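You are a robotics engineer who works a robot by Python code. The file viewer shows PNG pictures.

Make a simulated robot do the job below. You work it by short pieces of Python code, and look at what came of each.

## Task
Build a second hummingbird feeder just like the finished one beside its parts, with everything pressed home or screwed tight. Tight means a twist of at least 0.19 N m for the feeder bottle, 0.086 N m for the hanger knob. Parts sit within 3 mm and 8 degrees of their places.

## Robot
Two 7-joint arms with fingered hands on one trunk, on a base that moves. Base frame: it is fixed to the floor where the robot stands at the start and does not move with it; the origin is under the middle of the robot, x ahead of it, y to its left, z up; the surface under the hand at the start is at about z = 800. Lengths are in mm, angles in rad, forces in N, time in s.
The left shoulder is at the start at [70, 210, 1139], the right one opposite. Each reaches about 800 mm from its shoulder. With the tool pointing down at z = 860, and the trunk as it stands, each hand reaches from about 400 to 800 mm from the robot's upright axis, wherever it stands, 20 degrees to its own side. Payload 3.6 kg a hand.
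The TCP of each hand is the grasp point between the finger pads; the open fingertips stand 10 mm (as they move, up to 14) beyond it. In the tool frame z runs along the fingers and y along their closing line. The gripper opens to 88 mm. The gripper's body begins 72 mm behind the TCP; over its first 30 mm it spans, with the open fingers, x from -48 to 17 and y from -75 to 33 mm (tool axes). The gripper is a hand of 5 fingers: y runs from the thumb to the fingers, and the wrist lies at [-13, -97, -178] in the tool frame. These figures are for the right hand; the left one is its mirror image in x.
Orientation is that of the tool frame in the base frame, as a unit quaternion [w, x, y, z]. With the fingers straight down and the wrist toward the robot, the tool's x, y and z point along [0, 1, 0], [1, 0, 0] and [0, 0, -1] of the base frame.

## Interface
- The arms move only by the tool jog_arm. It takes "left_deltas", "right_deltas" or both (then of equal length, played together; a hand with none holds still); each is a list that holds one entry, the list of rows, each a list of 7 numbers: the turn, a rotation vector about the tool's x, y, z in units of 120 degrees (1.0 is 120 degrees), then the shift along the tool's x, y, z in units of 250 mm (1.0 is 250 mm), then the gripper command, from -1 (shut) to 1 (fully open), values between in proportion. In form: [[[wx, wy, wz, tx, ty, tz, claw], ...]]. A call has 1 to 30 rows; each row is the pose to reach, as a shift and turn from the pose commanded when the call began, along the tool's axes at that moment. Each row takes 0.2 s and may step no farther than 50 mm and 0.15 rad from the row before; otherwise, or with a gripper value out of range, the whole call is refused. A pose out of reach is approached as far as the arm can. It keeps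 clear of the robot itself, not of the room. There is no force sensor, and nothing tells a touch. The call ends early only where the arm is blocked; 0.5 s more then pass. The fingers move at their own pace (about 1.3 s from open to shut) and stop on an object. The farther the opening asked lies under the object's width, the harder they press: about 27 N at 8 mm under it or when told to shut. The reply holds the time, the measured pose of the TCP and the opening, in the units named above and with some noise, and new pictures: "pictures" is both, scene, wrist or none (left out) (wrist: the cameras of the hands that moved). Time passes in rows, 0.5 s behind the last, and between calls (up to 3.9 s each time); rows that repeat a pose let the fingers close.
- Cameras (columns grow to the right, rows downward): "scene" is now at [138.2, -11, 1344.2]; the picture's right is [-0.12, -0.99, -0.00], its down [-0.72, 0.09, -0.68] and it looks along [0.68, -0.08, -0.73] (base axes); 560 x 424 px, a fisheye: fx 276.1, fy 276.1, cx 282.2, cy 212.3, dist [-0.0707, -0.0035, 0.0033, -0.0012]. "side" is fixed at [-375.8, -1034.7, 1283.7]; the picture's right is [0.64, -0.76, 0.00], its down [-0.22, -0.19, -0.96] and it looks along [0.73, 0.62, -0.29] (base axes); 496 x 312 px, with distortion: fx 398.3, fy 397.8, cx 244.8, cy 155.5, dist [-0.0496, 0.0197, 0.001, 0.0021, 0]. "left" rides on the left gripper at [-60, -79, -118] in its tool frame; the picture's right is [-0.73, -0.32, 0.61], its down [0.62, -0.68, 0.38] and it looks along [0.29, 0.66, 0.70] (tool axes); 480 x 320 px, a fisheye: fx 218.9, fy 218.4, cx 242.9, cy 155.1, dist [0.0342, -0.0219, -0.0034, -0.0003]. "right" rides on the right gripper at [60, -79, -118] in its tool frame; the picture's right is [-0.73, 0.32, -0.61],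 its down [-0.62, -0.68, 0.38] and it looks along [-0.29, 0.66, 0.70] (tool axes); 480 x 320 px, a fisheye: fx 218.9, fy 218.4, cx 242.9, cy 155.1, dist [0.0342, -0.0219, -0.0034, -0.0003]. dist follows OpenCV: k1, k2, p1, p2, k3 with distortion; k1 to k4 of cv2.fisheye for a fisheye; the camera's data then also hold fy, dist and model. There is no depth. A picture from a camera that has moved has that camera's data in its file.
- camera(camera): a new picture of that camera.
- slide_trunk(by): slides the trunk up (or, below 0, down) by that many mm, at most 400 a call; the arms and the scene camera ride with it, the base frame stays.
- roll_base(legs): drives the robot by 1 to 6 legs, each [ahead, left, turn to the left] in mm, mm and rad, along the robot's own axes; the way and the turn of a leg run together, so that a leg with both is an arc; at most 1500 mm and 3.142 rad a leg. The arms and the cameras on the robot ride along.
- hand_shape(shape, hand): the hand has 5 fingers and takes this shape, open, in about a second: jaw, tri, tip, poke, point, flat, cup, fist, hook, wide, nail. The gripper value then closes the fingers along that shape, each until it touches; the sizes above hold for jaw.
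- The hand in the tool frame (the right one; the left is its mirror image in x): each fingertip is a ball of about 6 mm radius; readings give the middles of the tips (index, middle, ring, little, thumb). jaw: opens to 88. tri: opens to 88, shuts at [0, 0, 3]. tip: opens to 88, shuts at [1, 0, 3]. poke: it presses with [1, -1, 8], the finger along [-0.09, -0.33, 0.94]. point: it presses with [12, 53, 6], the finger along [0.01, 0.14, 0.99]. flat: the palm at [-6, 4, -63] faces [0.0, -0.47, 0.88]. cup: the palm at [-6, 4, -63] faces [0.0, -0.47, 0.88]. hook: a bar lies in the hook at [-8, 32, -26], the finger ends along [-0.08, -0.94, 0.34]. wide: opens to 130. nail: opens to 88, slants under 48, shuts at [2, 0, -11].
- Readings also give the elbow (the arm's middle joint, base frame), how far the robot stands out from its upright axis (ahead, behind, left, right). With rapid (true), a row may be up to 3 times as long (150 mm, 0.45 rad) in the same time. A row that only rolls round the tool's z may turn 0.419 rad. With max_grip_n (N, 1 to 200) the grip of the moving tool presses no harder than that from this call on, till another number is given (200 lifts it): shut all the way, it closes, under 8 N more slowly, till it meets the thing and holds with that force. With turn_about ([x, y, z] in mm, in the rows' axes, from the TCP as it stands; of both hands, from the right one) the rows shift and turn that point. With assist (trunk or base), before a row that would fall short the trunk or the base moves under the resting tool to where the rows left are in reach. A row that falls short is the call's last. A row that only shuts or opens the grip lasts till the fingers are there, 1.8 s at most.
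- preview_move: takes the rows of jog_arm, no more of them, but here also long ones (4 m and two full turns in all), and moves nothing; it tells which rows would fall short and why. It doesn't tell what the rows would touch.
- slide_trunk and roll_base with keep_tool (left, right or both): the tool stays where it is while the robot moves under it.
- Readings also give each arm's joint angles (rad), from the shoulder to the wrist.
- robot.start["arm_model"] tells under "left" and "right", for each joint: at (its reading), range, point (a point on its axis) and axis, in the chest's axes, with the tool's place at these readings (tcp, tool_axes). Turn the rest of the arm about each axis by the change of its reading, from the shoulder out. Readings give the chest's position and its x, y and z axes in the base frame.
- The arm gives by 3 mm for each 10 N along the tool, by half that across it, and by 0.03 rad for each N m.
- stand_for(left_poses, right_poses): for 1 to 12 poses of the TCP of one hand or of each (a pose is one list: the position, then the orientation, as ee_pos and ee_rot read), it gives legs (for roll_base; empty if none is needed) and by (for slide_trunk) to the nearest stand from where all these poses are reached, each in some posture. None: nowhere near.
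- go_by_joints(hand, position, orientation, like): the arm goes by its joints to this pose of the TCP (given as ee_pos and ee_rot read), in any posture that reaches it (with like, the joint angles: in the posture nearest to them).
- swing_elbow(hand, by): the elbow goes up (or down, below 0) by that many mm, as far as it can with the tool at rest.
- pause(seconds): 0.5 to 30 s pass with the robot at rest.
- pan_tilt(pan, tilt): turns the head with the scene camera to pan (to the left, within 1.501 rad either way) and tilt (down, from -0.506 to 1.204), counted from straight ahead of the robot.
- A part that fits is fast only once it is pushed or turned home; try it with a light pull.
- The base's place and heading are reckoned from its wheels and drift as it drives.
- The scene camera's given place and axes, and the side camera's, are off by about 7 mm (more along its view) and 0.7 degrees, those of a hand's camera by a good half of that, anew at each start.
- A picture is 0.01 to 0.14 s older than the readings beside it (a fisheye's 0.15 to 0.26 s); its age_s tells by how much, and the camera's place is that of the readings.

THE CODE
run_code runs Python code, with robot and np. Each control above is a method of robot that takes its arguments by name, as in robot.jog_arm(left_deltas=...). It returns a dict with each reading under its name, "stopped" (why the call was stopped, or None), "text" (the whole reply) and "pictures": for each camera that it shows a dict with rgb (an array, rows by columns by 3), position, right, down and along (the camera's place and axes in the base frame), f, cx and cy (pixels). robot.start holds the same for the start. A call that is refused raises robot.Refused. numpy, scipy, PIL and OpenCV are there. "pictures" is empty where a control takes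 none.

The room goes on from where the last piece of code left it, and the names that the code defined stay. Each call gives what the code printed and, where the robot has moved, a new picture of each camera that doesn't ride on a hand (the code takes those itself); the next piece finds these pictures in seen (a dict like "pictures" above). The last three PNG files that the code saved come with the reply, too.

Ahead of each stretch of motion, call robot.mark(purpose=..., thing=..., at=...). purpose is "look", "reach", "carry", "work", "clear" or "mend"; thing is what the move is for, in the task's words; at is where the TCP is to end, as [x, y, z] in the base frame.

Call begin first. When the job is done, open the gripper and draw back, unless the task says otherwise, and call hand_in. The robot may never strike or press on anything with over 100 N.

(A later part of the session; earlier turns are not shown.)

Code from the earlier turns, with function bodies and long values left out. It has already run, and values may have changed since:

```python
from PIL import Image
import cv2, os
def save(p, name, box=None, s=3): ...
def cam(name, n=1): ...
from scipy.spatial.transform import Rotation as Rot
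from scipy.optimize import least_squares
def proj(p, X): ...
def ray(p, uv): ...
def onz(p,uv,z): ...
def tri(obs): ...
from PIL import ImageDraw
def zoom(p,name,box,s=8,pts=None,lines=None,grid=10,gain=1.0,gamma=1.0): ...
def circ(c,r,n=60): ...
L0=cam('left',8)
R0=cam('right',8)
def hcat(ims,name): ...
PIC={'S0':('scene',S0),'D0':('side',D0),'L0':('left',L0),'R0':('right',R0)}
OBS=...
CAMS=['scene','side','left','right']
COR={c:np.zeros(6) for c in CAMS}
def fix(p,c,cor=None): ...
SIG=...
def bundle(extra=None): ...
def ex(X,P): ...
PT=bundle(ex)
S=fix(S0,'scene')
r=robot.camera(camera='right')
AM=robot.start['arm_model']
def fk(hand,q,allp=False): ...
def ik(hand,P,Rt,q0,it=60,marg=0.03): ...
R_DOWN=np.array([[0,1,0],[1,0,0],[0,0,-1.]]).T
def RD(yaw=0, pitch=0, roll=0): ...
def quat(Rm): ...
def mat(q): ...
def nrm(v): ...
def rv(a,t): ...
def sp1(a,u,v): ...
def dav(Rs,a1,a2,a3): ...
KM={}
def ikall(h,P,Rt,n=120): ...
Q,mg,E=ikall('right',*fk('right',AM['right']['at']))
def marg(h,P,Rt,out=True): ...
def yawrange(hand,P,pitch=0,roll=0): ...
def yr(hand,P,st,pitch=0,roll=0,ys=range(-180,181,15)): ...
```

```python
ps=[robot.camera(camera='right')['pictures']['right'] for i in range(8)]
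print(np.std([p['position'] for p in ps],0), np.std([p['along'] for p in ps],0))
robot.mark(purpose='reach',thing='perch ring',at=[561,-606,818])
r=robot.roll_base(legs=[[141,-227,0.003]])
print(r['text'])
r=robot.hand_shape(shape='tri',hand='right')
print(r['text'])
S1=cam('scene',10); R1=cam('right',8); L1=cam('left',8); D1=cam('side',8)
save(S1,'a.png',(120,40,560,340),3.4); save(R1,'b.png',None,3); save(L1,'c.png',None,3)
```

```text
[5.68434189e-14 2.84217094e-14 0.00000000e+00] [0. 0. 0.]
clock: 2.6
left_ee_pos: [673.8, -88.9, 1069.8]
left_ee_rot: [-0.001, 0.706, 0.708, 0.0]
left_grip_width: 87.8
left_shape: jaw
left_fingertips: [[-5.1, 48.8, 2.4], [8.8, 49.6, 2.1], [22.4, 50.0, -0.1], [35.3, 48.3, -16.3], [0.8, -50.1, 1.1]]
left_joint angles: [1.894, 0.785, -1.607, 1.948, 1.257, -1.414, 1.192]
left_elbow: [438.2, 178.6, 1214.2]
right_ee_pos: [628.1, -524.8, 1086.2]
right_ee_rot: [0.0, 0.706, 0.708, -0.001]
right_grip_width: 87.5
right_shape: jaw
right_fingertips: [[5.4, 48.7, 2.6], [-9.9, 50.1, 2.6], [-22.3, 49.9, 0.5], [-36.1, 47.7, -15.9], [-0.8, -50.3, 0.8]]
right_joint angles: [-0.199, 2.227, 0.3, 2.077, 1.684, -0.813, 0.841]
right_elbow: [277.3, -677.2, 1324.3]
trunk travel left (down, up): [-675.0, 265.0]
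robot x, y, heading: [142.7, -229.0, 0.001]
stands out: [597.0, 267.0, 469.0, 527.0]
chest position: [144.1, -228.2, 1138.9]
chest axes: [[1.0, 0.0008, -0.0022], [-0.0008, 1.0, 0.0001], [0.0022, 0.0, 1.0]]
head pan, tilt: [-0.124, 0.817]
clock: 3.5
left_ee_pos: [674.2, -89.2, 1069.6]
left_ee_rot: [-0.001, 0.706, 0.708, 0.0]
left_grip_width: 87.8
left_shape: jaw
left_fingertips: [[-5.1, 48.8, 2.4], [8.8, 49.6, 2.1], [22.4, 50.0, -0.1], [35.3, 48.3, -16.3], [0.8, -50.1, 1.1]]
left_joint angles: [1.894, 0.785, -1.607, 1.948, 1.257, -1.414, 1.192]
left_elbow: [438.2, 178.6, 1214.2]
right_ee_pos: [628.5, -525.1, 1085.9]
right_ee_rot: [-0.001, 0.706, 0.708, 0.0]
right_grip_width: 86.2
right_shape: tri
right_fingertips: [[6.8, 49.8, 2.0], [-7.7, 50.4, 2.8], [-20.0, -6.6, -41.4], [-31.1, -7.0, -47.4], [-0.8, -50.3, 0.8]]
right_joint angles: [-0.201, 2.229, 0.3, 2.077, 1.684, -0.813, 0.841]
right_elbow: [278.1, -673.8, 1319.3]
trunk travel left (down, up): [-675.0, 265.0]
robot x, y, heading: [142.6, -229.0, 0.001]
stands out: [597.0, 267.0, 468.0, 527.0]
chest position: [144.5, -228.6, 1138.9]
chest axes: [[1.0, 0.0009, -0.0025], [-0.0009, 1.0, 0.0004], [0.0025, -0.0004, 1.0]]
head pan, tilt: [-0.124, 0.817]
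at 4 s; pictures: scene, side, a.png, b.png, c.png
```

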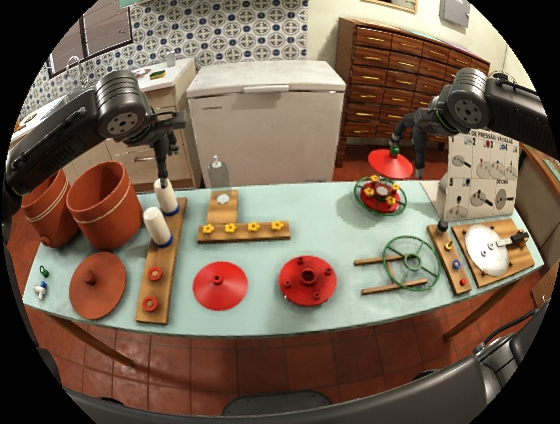

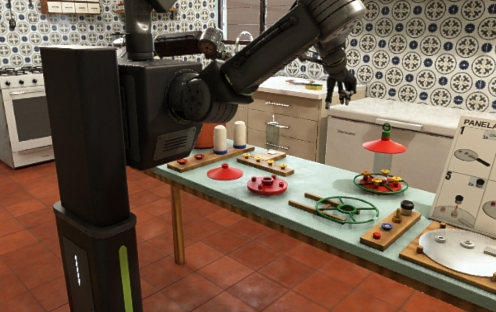

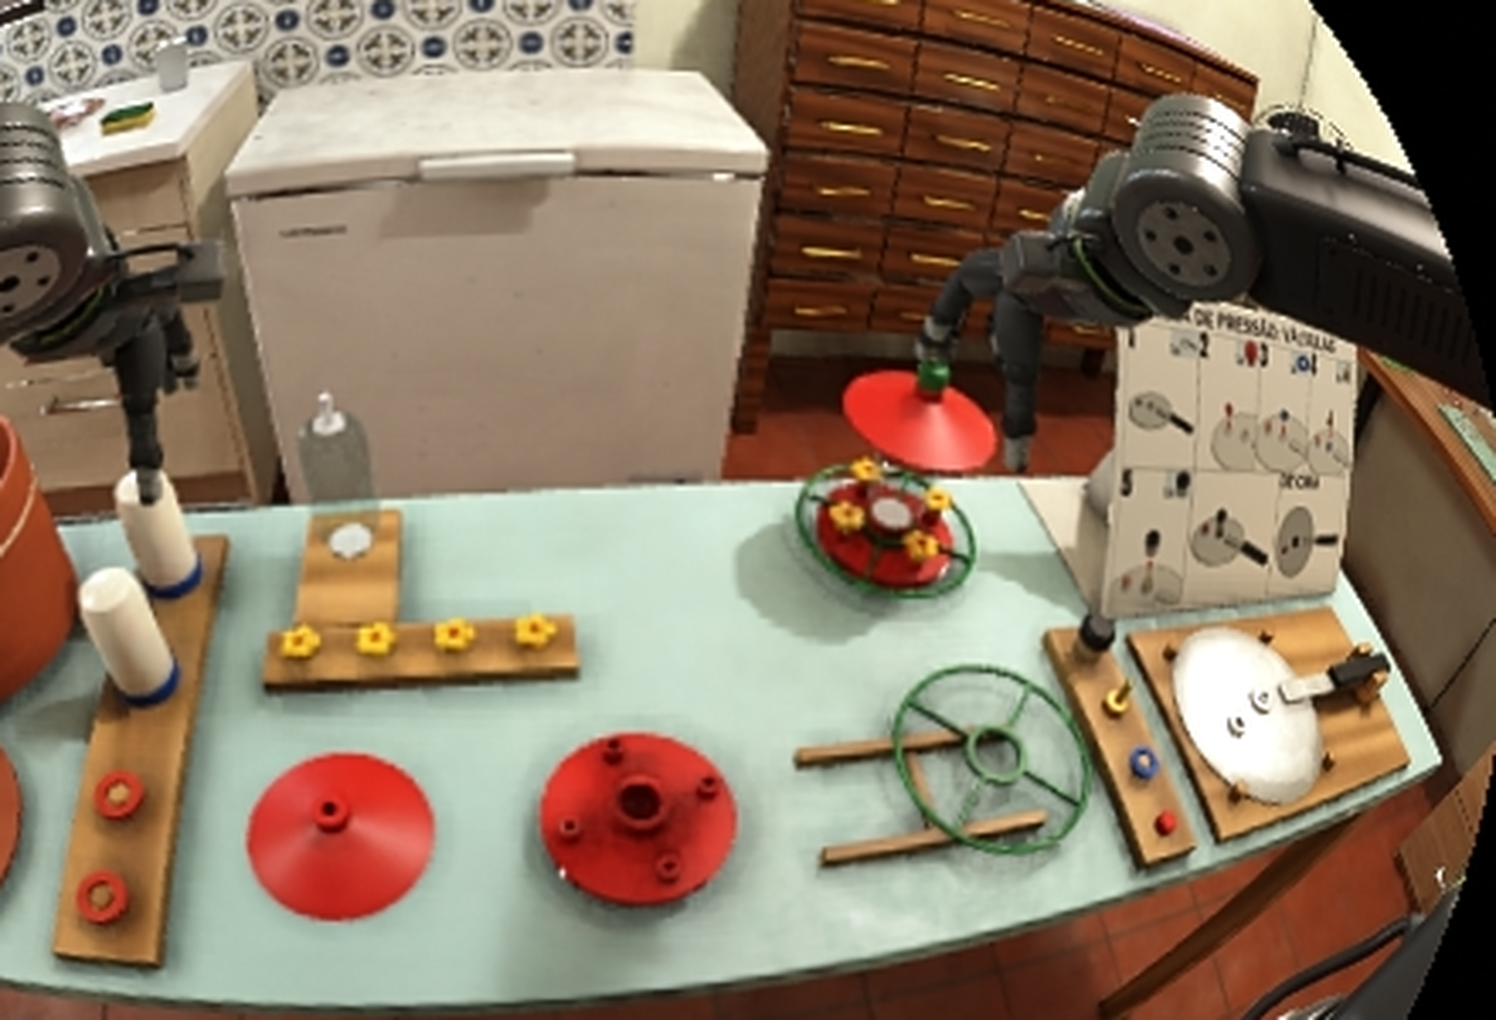

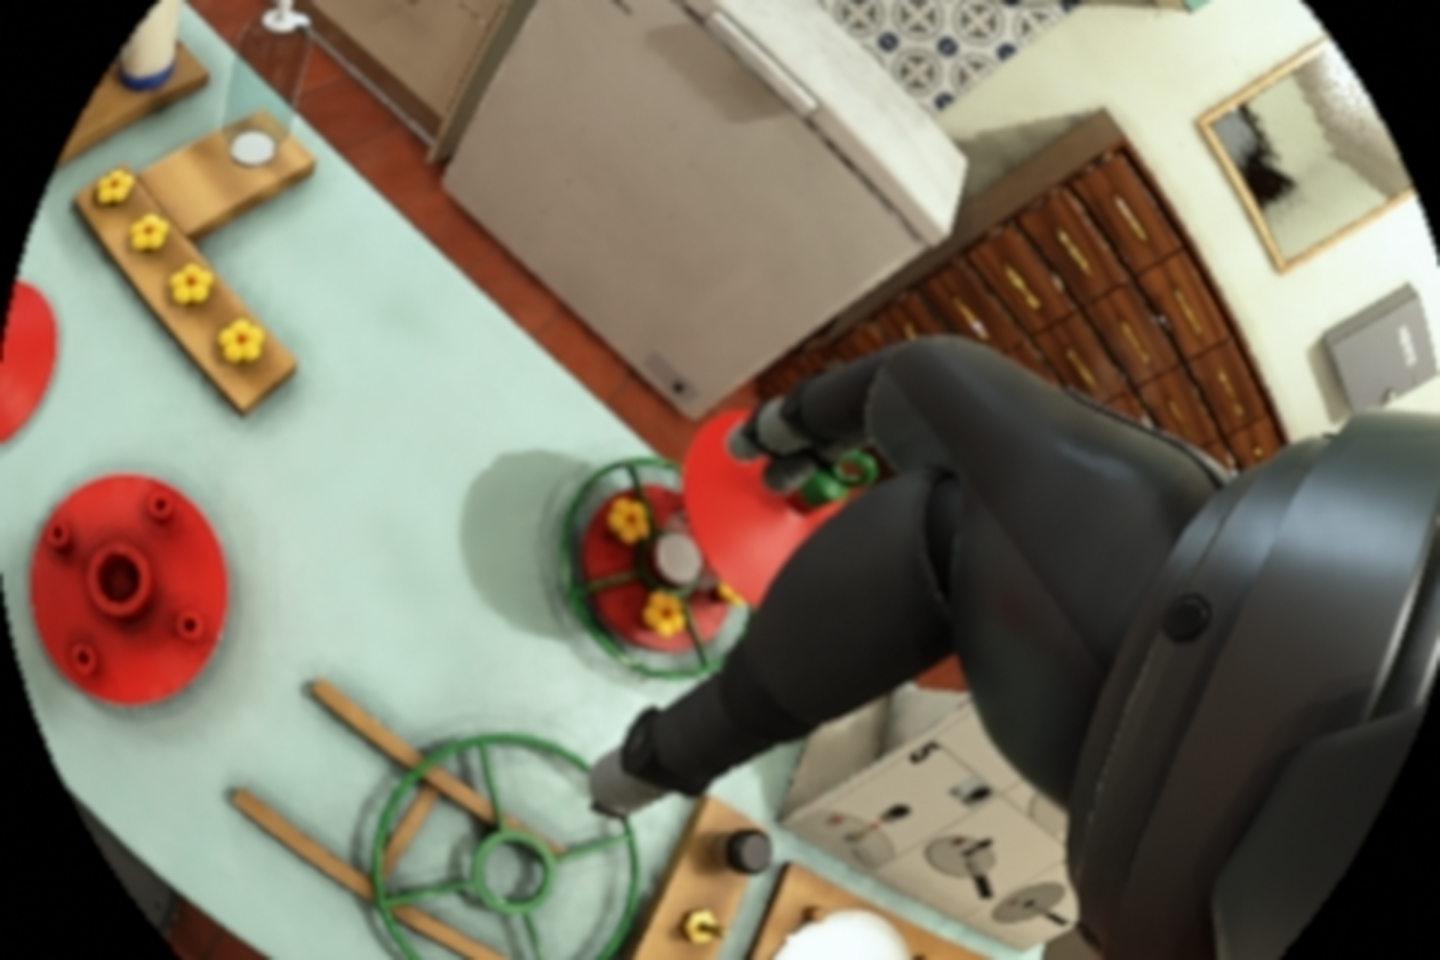

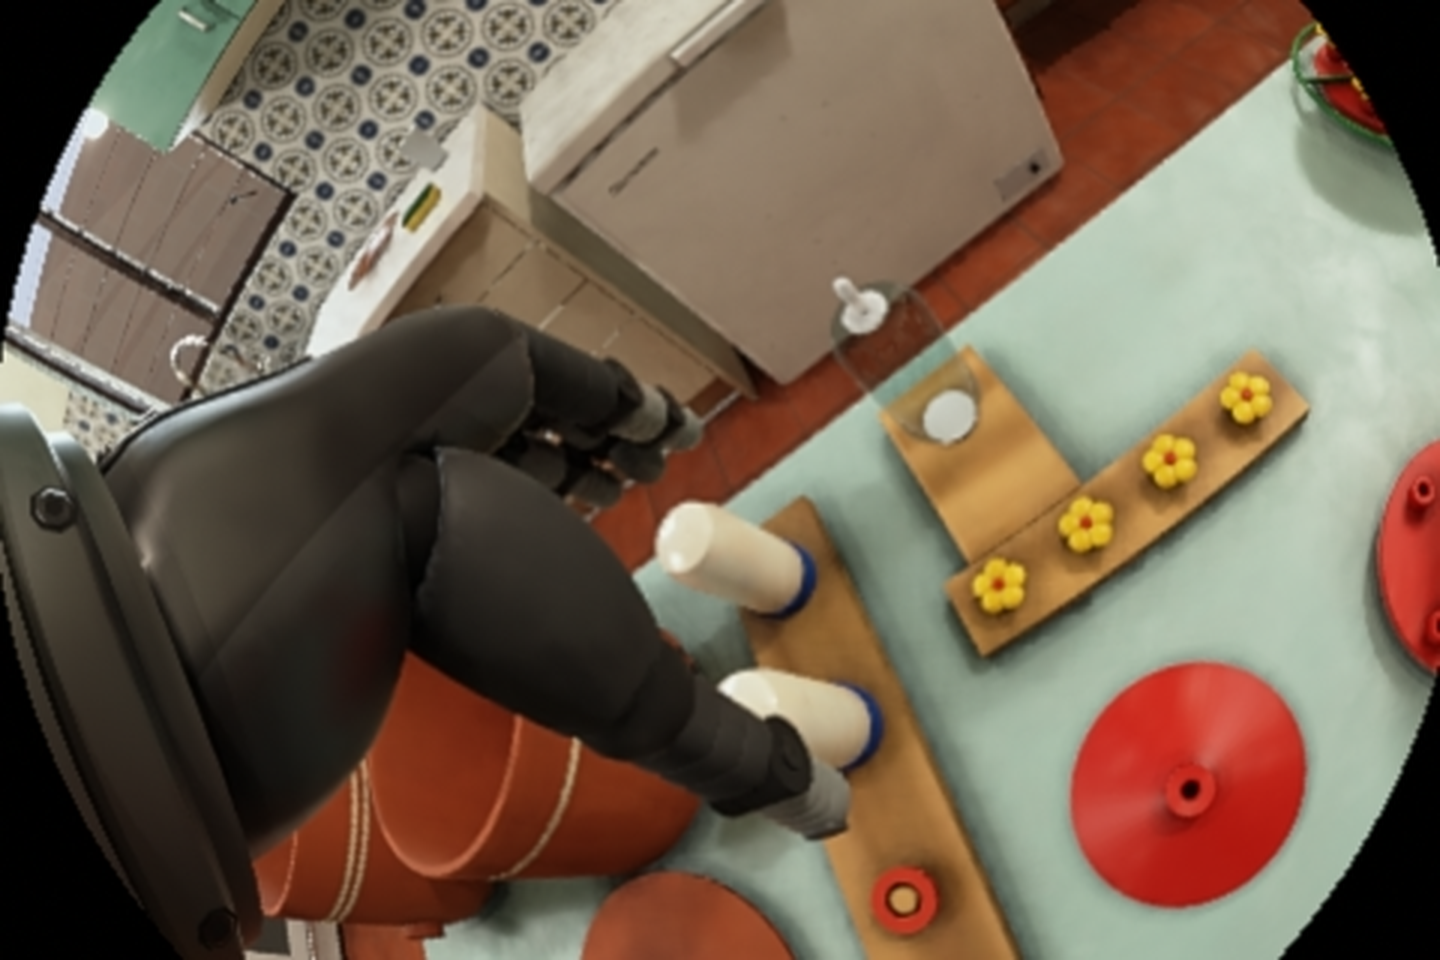

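```python
allp=np.array(list(PT.values()))
S=fix(S1,'scene');L=fix(L1,'left');R=fix(R1,'right')
zoom(S,'a.png',(270,135,450,315),8,pts=allp)
zoom(R,'b.png',(0,130,260,320),6,pts=allp)
zoom(L,'c.png',(265,80,480,310),6,pts=allp)
```

```text
at 4 s; pictures: a.png, b.png, c.png
```

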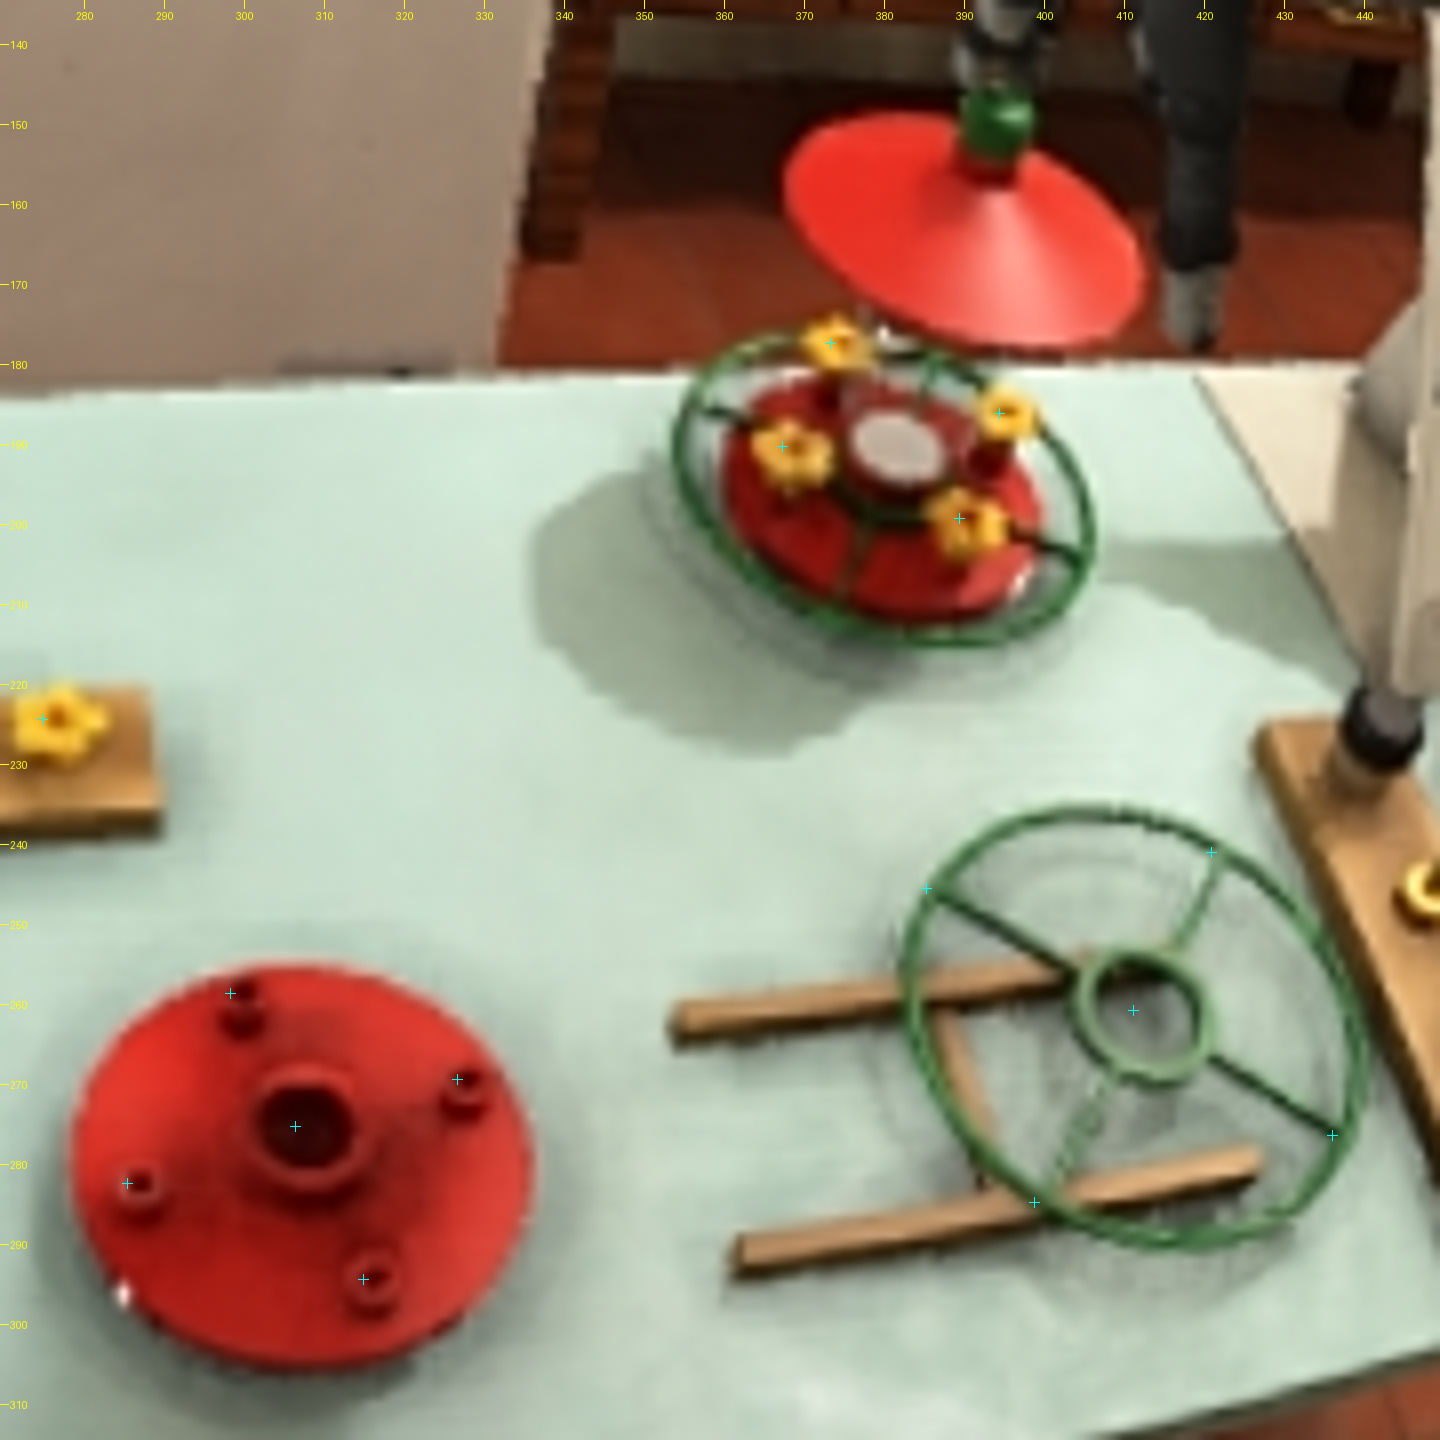

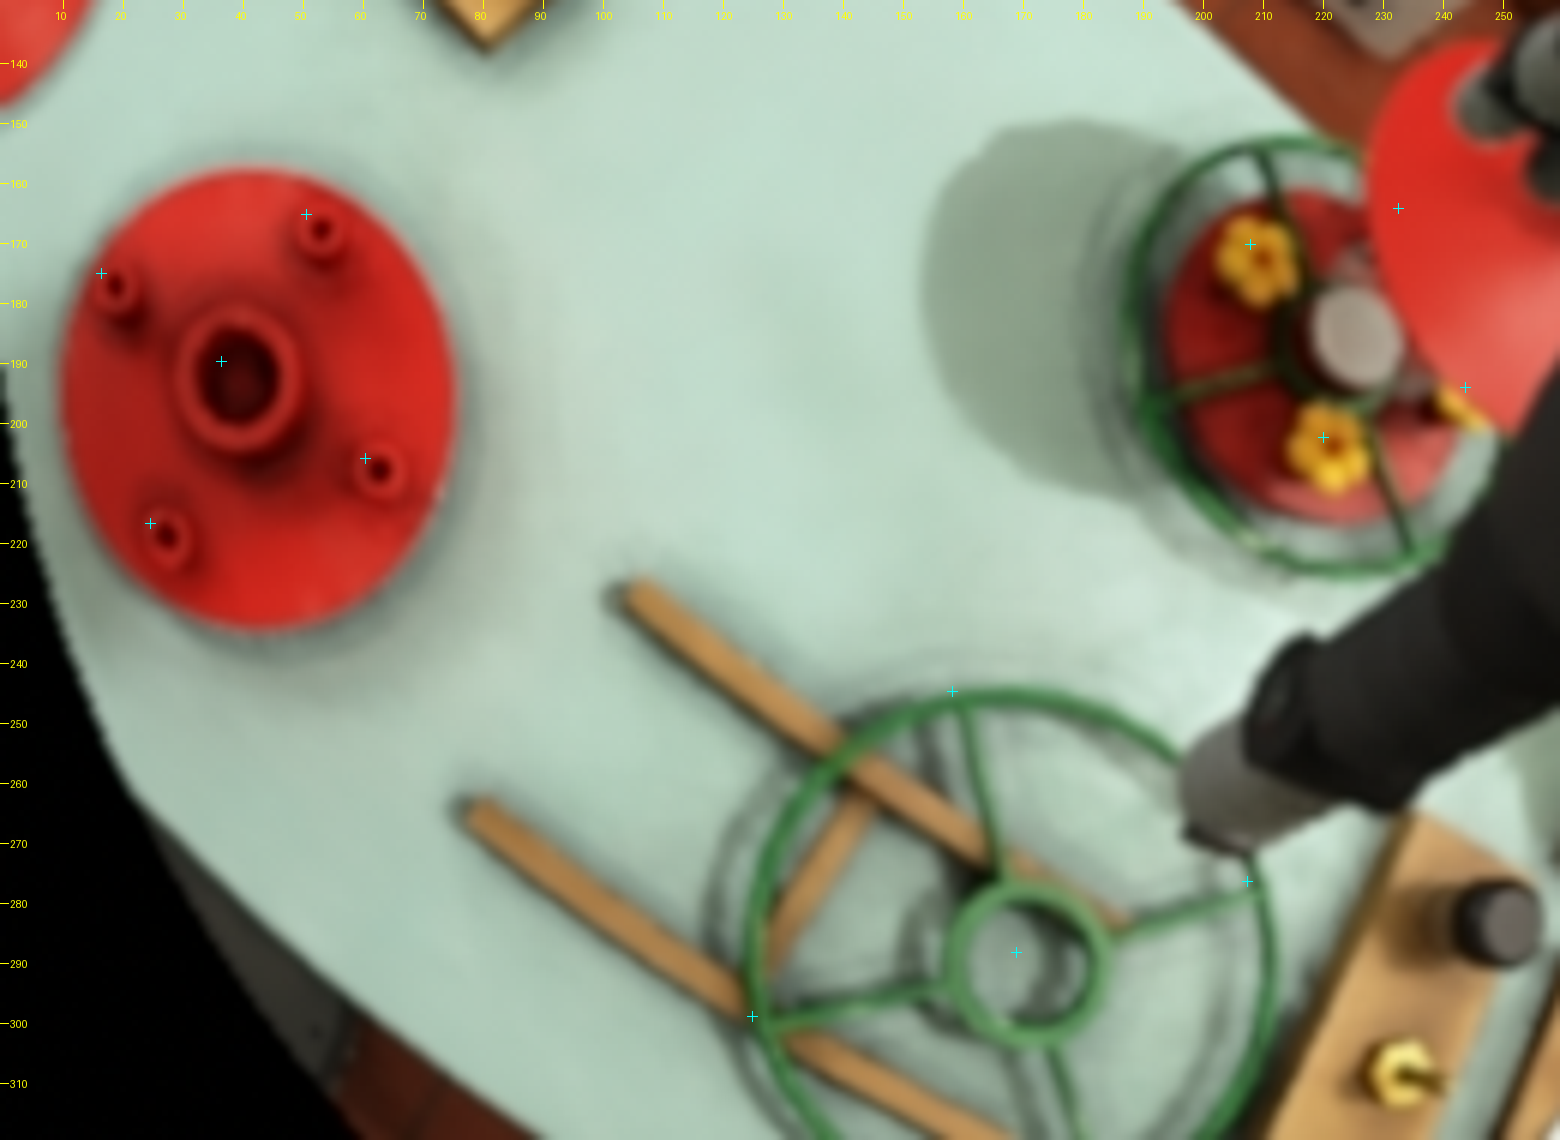

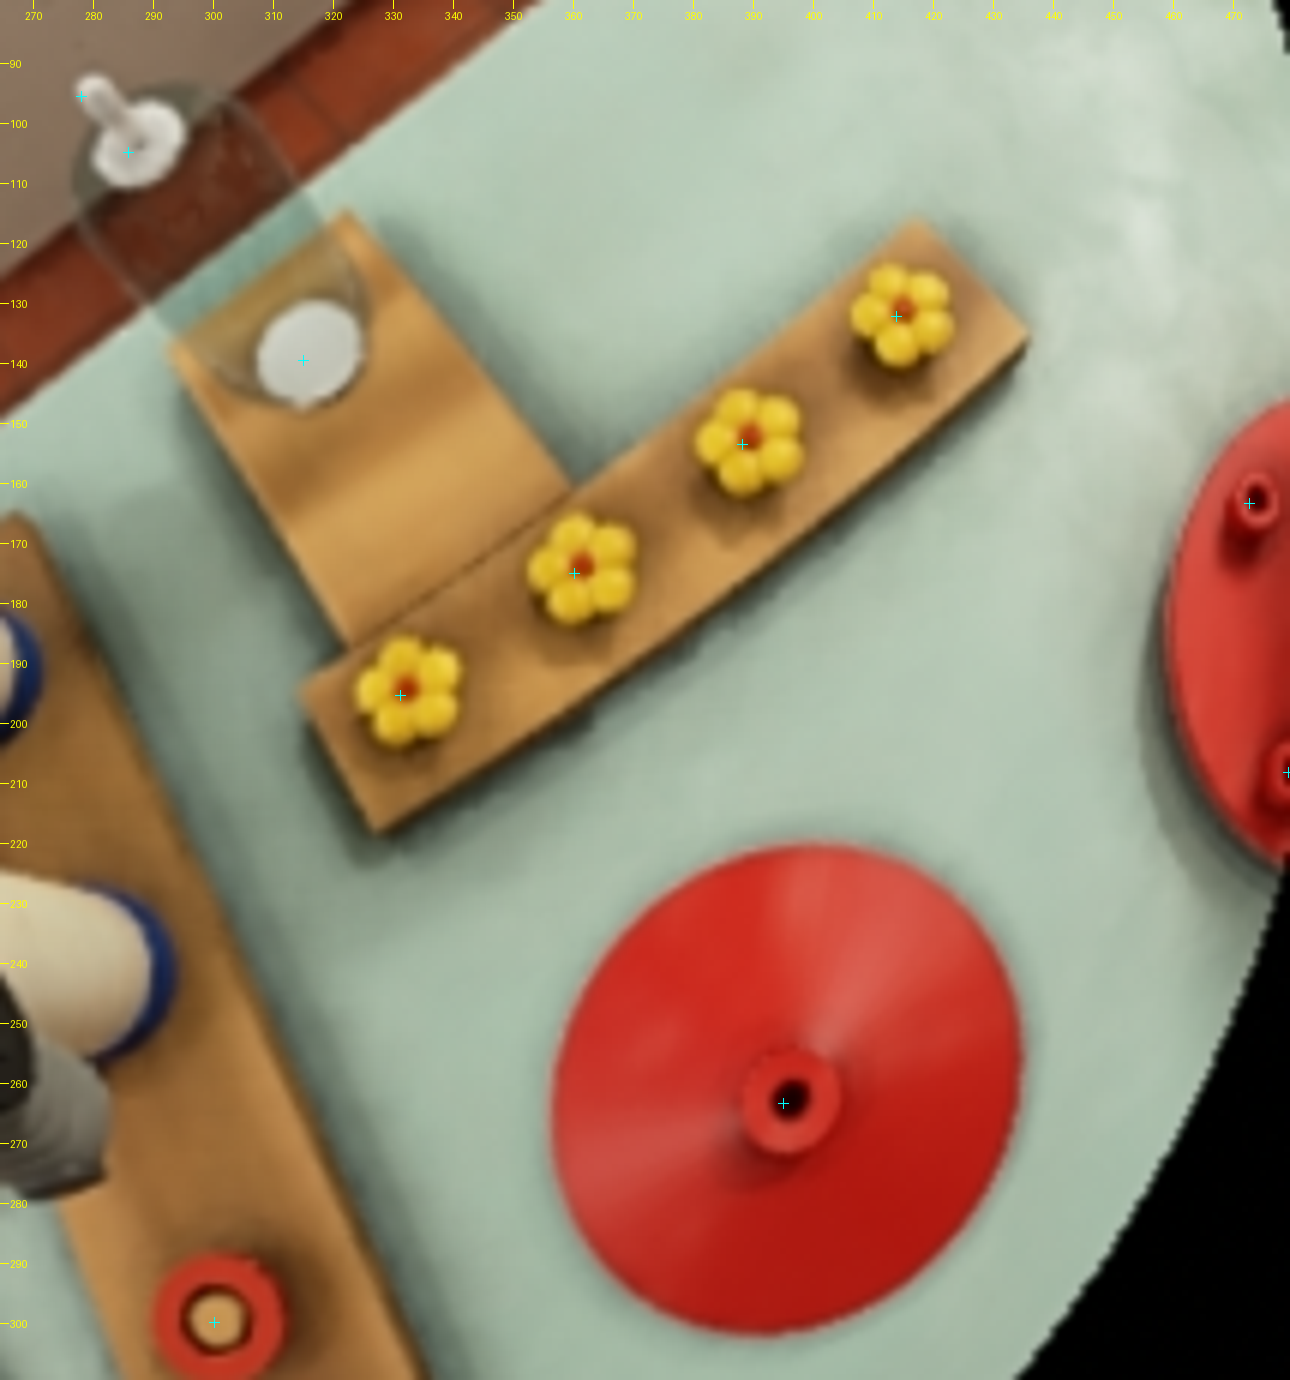

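```python
zoom(S,'a.png',(190,145,295,315),8)
zoom(R,'b.png',(20,0,120,135),9)
zoom(R,'c.png',(180,130,300,235),11,gamma=.7)
```

```text
at 4 s; pictures: a.png, b.png, c.png
```

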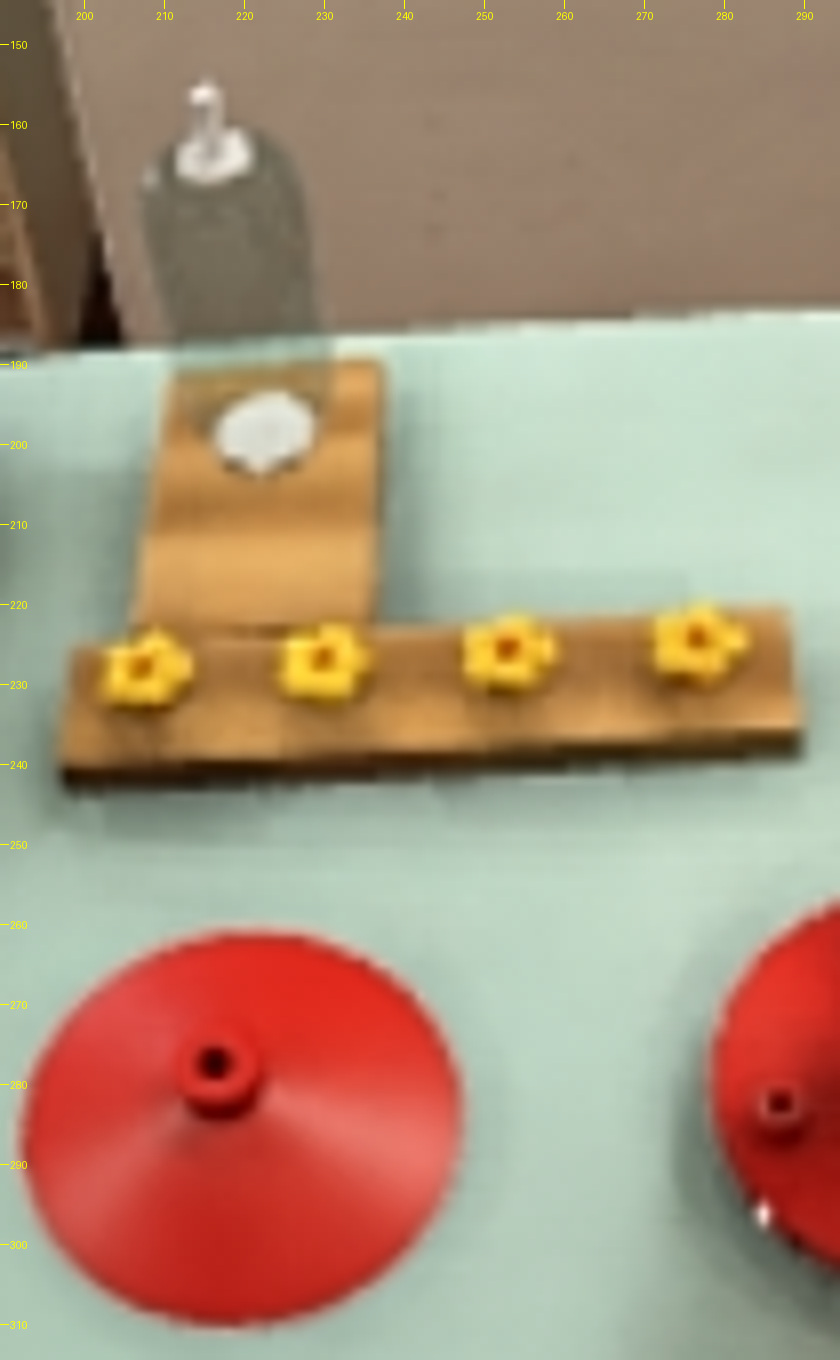

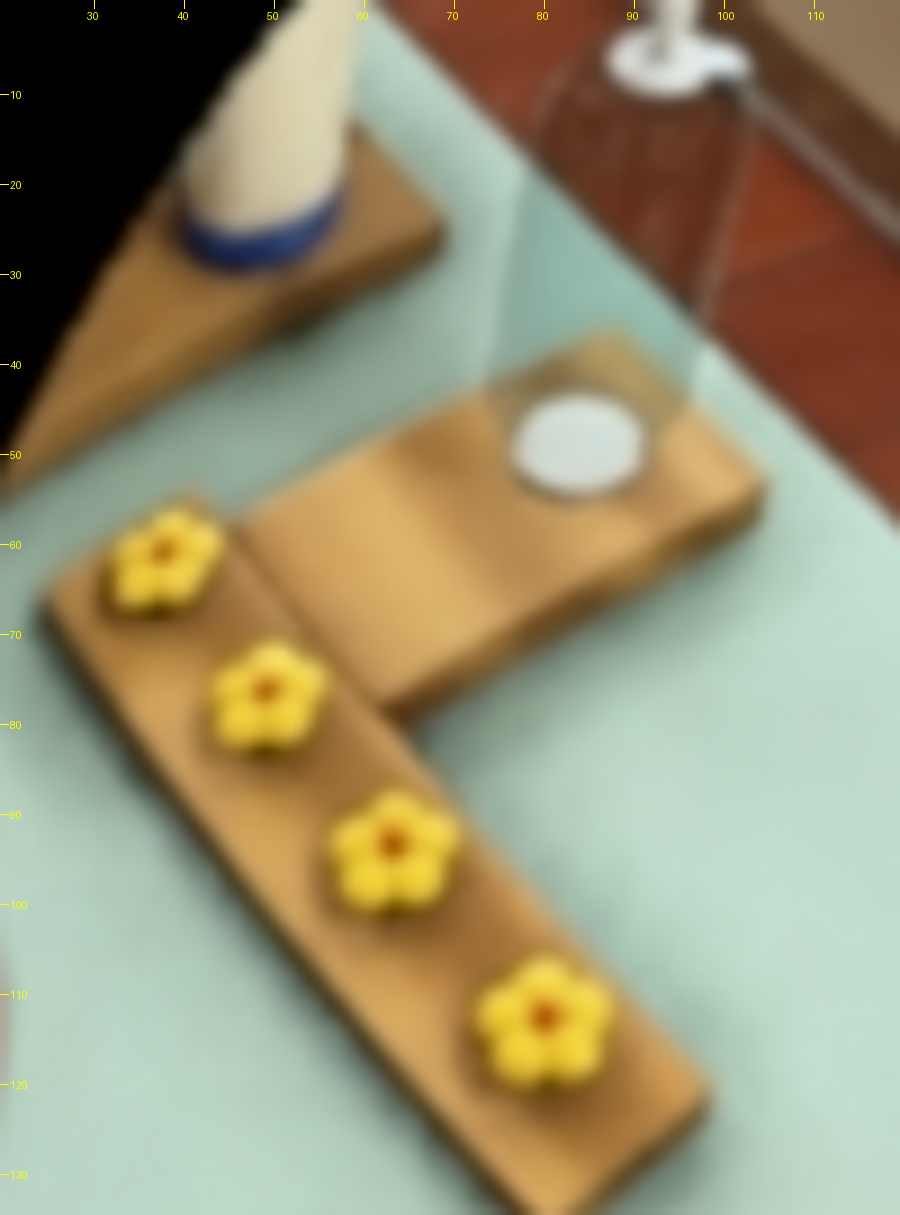

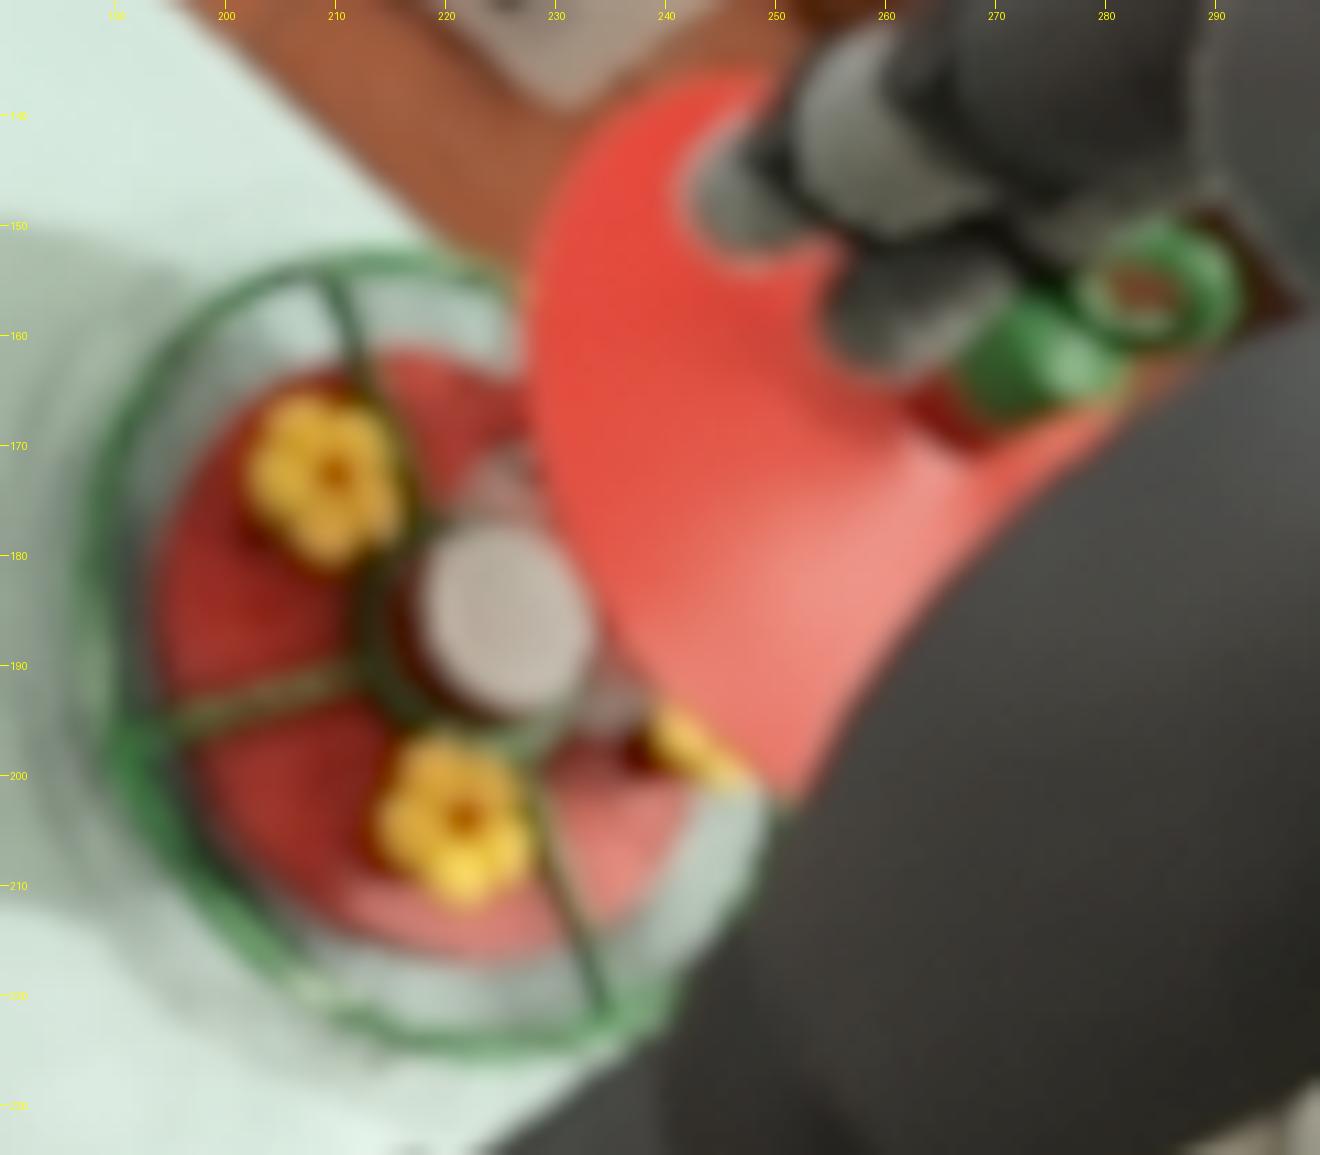

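```python
PIC.update({'S1':('scene',S1),'L1':('left',L1),'R1':('right',R1)})
def add(k,d):
    for n,uv in d.items(): OBS.setdefault(n,{})[k]=uv
add('S1',dict(F1=(207.2,227.8),F2=(229.9,226.7),F3=(253.0,225.5),F4=(276.6,224.2),roof=(216.3,277.2),neck=(222.5,198.1),stud=(215.1,156.0),btop=(216.2,163.8),
  sock=(307.6,275.3),PA=(299.9,258.4),PB=(328.0,269.4),PC=(316.3,294.4),PD=(287.0,282.3),hub=(412.5,261.3),sp1=(399.8,284.9),sp2=(437.6,276.6),sp3=(422.4,240.9),sp4=(385.9,245.7),
  mF1=(368.9,190.3),mF2=(374.5,177.2),mF3=(395.7,185.9),mF4=(390.6,199.4),mneck=(381.7,190.4),ms1=(374.3,211.2),ms2=(405.5,204.3),ms4=(356.2,185.4)))
add('R1',dict(F1=(37.7,60.8),F2=(49.2,76.3),F3=(63.2,93.3),F4=(80.1,112.6),neck=(83.8,48.8),btop=(94.0,6.2),sock=(39.0,192.4),PA=(53.0,167.8),PB=(62.9,207.7),PC=(27.2,218.8),PD=(18.6,177.2),
  hub=(170.8,290.1),sp1=(126.5,300.7),sp3=(208.8,278.2),sp4=(159.6,246.4),mF1=(210.0,172.5),mF4=(221.7,203.8),mneck=(225.5,185.6),ms1=(191.0,197.2),ms2=(235.0,222.8),ms4=(208.5,154.0),mloop=(284.6,155.6)))
add('L1',dict(F1=(332.1,194.2),F2=(361.3,173.8),F3=(389.3,152.2),F4=(414.8,131.0),roof=(396.3,262.6),neck=(316.0,138.2),stud=(280.0,94.9),btop=(287.6,103.3),PA=(473.6,162.6),nut1=(300.7,299.3)))
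add('D0',dict(mloop=(386.2,126.5),ms2=(393.5,191.5),ms1=(357.7,184.0)))
def camR(p):
    Rm=np.array([p['right'],p['down'],p['along']]).T;u,_,vt=np.linalg.svd(Rm);return u@vt
MNT={}
for h,pp in (('right',[(R0,robot.start),(R1,r)]),('left',[(L0,robot.start),(L1,r)])):
    Rs=[];ts=[]
    for p,rd in pp:
        Rt=mat(rd[h+'_ee_rot']);Rs.append(Rt.T@camR(p));ts.append(Rt.T@(p['position']-rd[h+'_ee_pos']))
    MNT[h]=(Rot.from_matrix(Rs).mean().as_matrix(),np.mean(ts,0)); print(h,np.round(ts,1),MNT[h][0].T.round(3))
def toolcam(h,cor=None):
    p=dict(R0 if h=='right' else L0); p['position']=MNT[h][1]; p['right'],p['down'],p['along']=MNT[h][0].T
    return fix(p,h,cor)
TIPS=[('right',[6.8,49.8,2.0],(247.8,147.7),1.0),('right',[-7.7,50.4,2.8],(259.7,158.2),1.0)]
for h,X,uv,s in TIPS: print(proj(toolcam(h),X),proj(toolcam(h,np.zeros(6)),X),uv)
ODO=np.zeros(3); JIT={}
def moved(p,o):
    Rz=Rot.from_euler('z',o[2]).as_matrix();q=dict(p)
    q['position']=Rz@p['position']+[o[0],o[1],0]
    for k in('right','down','along'):q[k]=Rz@p[k]
    return q
def bundle(extra=None,verbose=True):
    global ODO
    names=[n for n in OBS if len(OBS[n])>1]; keys=list(PIC)
    X0=np.array([PT[n] if n in PT else tri([(fix(PIC[k][1],PIC[k][0]),uv) for k,uv in OBS[n].items()])[0] for n in names])
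    idx={k:([i for i,n in enumerate(names) if k in OBS[n]],np.array([OBS[n][k] for n in names if k in OBS[n]])) for k in keys}
    n0=27+6*len(keys)
    def res(x,det=False):
        cor={c:x[6*i:6*i+6] for i,c in enumerate(CAMS)}; o=x[24:27]; J=x[27:n0].reshape(-1,6)
        X=x[n0:].reshape(-1,3); r=[];P={}
        for k,j in zip(keys,J):
            c,p=PIC[k]; q=fix(p,c,cor[c]+j)
            if k in('S0','L0','R0','D0'): q=moved(q,o)
            P[k]=q; ii,uv=idx[k]
            if len(ii):
                e=proj(q,X[ii])-uv; r+=list(e.ravel()/0.3)
                if det:
                    for i,ee in zip(ii,e):
                        if np.abs(ee).max()>.7: print(names[i],k,ee.round(2))
            r+=list(j/[.001,.001,.001,.3,.3,.3])
        for c in CAMS: r+=list(cor[c]/SIG[c])
        r+=list(o/[6,6,.006])
        for h,Xt,uv,s in TIPS: r+=list((proj(toolcam(h,cor[h]),Xt)[0]-uv)/s)
        if extra: r+=list(extra(dict(zip(names,X)),P))
        return np.array(r)
    s=least_squares(res,np.r_[np.concatenate([COR[c] for c in CAMS]),ODO,np.concatenate([JIT.get(k,np.zeros(6)) for k in keys]),X0.ravel()],x_scale='jac',max_nfev=15)
    res(s.x,verbose); ODO=s.x[24:27].copy()
    cov=np.linalg.pinv(s.jac.T@s.jac); sd=np.sqrt(np.diag(cov))
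    for k,j in zip(keys,s.x[27:n0].reshape(-1,6)): JIT[k]=j.copy()
    for i,c in enumerate(CAMS):
        COR[c]=s.x[6*i:6*i+6].copy()
        if verbose: print(c,COR[c][:3].round(4),COR[c][3:].round(1),'sd',sd[6*i+3:6*i+6].round(1))
    if verbose: print('odo',ODO.round(4),'cost',s.cost*2,len(s.fun)-len(s.x),'sd pt',sd[n0:n0+3].round(2))
    return dict(zip(names,s.x[n0:].reshape(-1,3)))
PT=bundle(ex)
for n,v in PT.items(): print(n,v.round(1))
```

```text
right [[  61.6  -81.  -118.2]
 [  61.2  -81.6 -117.1]] [[-0.728  0.321 -0.606]
 [-0.621 -0.684  0.383]
 [-0.291  0.655  0.697]]
left [[ -59.2  -79.3 -116.2]
 [ -58.9  -79.3 -117.9]] [[-0.726 -0.324  0.606]
 [ 0.624 -0.681  0.384]
 [ 0.289  0.657  0.697]]
[[250.72820193 147.9035802 ]] [[253.86373121 143.43492327]] (247.8, 147.7)
[[262.11671832 158.23781812]] [[265.31364832 153.94336106]] (259.7, 158.2)
stud D0 [-0.3   0.72]
scene [0.0028 0.0108 0.0076] [ 4.4  0.2 -8.7] sd [1.7 1.7 2.2]
side [-0.0095 -0.     -0.0037] [-1.  -0.4 -0. ] sd [2.9 3.  4.8]
left [-0.0009  0.0037  0.0044] [2.5 0.8 6.6] sd [1.5 1.4 2.2]
right [ 0.0078 -0.0039 -0.0025] [ 5.3 -2.1 -4.5] sd [0.7 0.7 2.1]
odo [ 1.0978 -1.013  -0.0041] cost 145.30185325676072 201 sd pt [2.21 1.65 2.57]
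F1 [ 725.3 -116.9  835.1]
F2 [ 721.8 -174.7  835.1]
F3 [ 718.7 -232.6  835.1]
F4 [ 715.3 -290.6  835. ]
roof [ 577.1 -142.2  839.5]
neck [ 837.6 -153.2  825.7]
stud [ 837.2 -153.5  970.6]
btop [ 840.5 -153.3  944.1]
sock [ 559.4 -339.2  838.4]
PA [ 606.7 -329.9  835.6]
PB [ 568.8 -386.6  835.6]
PC [ 512.3 -348.5  835.7]
PD [ 550.3 -292.4  835.6]
hub [ 558.2 -610.8  820.9]
loop [614.4 467.1 832.9]
sp1 [ 503.1 -551.7  818.1]
sp2 [ 497.9 -665.5  819.6]
sp3 [ 612.9 -671.   818.4]
sp4 [ 618.4 -556.4  819.4]
blue [ 515.4 -738.5  828.4]
nut1 [602.2  14.1 832.1]
mF1 [ 790.2 -561.6  850.8]
mF2 [ 844.7 -602.7  850.9]
mF3 [ 799.6 -656.8  850.8]
mF4 [ 748.  -614.7  850.8]
mneck [ 793.8 -607.5  842.9]
ms1 [ 733.1 -561.4  824.9]
ms2 [ 743.2 -672.   826.8]
ms4 [ 842.9 -544.3  825.8]
mloop [ 796.  -610.7 1008.2]
at 4 s; pictures: none, as the robot has not moved
```

```python
def PF(k):
    c,p=PIC[k]; q=fix(p,c,COR[c]+JIT.get(k,0))
    return moved(q,ODO) if k in('S0','L0','R0','D0') else q
def top(p,c,z,half=30,s=8,circs=(),gamma=1.0,arr=False):
    n=int(2*half*s); g=(np.arange(n)+.5)/s-half
    XX,YY=np.meshgrid(-g,-g,indexing='ij')
    uv=proj(p,np.stack([XX.ravel()+c[0],YY.ravel()+c[1],np.full(n*n,z)],1)).astype(np.float32)
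    o=cv2.remap(p['rgb'],uv[:,0].reshape(n,n),uv[:,1].reshape(n,n),cv2.INTER_CUBIC)
    if arr: return o
    if gamma!=1:o=(255*(o/255.)**gamma).astype(np.uint8)
    im=Image.fromarray(o);dr=ImageDraw.Draw(im);m=n/2
    dr.line([(m-6,m),(m+6,m)],fill=(0,255,255));dr.line([(m,m-6),(m,m+6)],fill=(0,255,255))
    for rr in circs: dr.ellipse([m-rr*s,m-rr*s,m+rr*s,m+rr*s],outline=(0,255,255))
    return im
def grid(ims,name,cols):
    w=max(i.width for i in ims);h=max(i.height for i in ims);rows=(len(ims)+cols-1)//cols
    o=Image.new('RGB',(w*cols,h*rows))
    for j,i in enumerate(ims):o.paste(i,((j%cols)*w,(j//cols)*h))
    o.save(name)
ims=[top(PF('L1'),PT[f],832,22,7,[15]) for f in('F1','F2','F3','F4')]+[top(PF('S1'),PT[f],848,22,7,[15]) for f in('mF1','mF2','mF3','mF4')]+[top(PF('R1'),PT[f],848,22,7,[15]) for f in('mF1','mF4')]
grid(ims,'a.png',4)
grid([top(PF(k),PT['hub'],821,100,3.5,[19,25,82]) for k in('R1','S1')],'b.png',2)
```

```text
at 4 s; pictures: a.png, b.png
```

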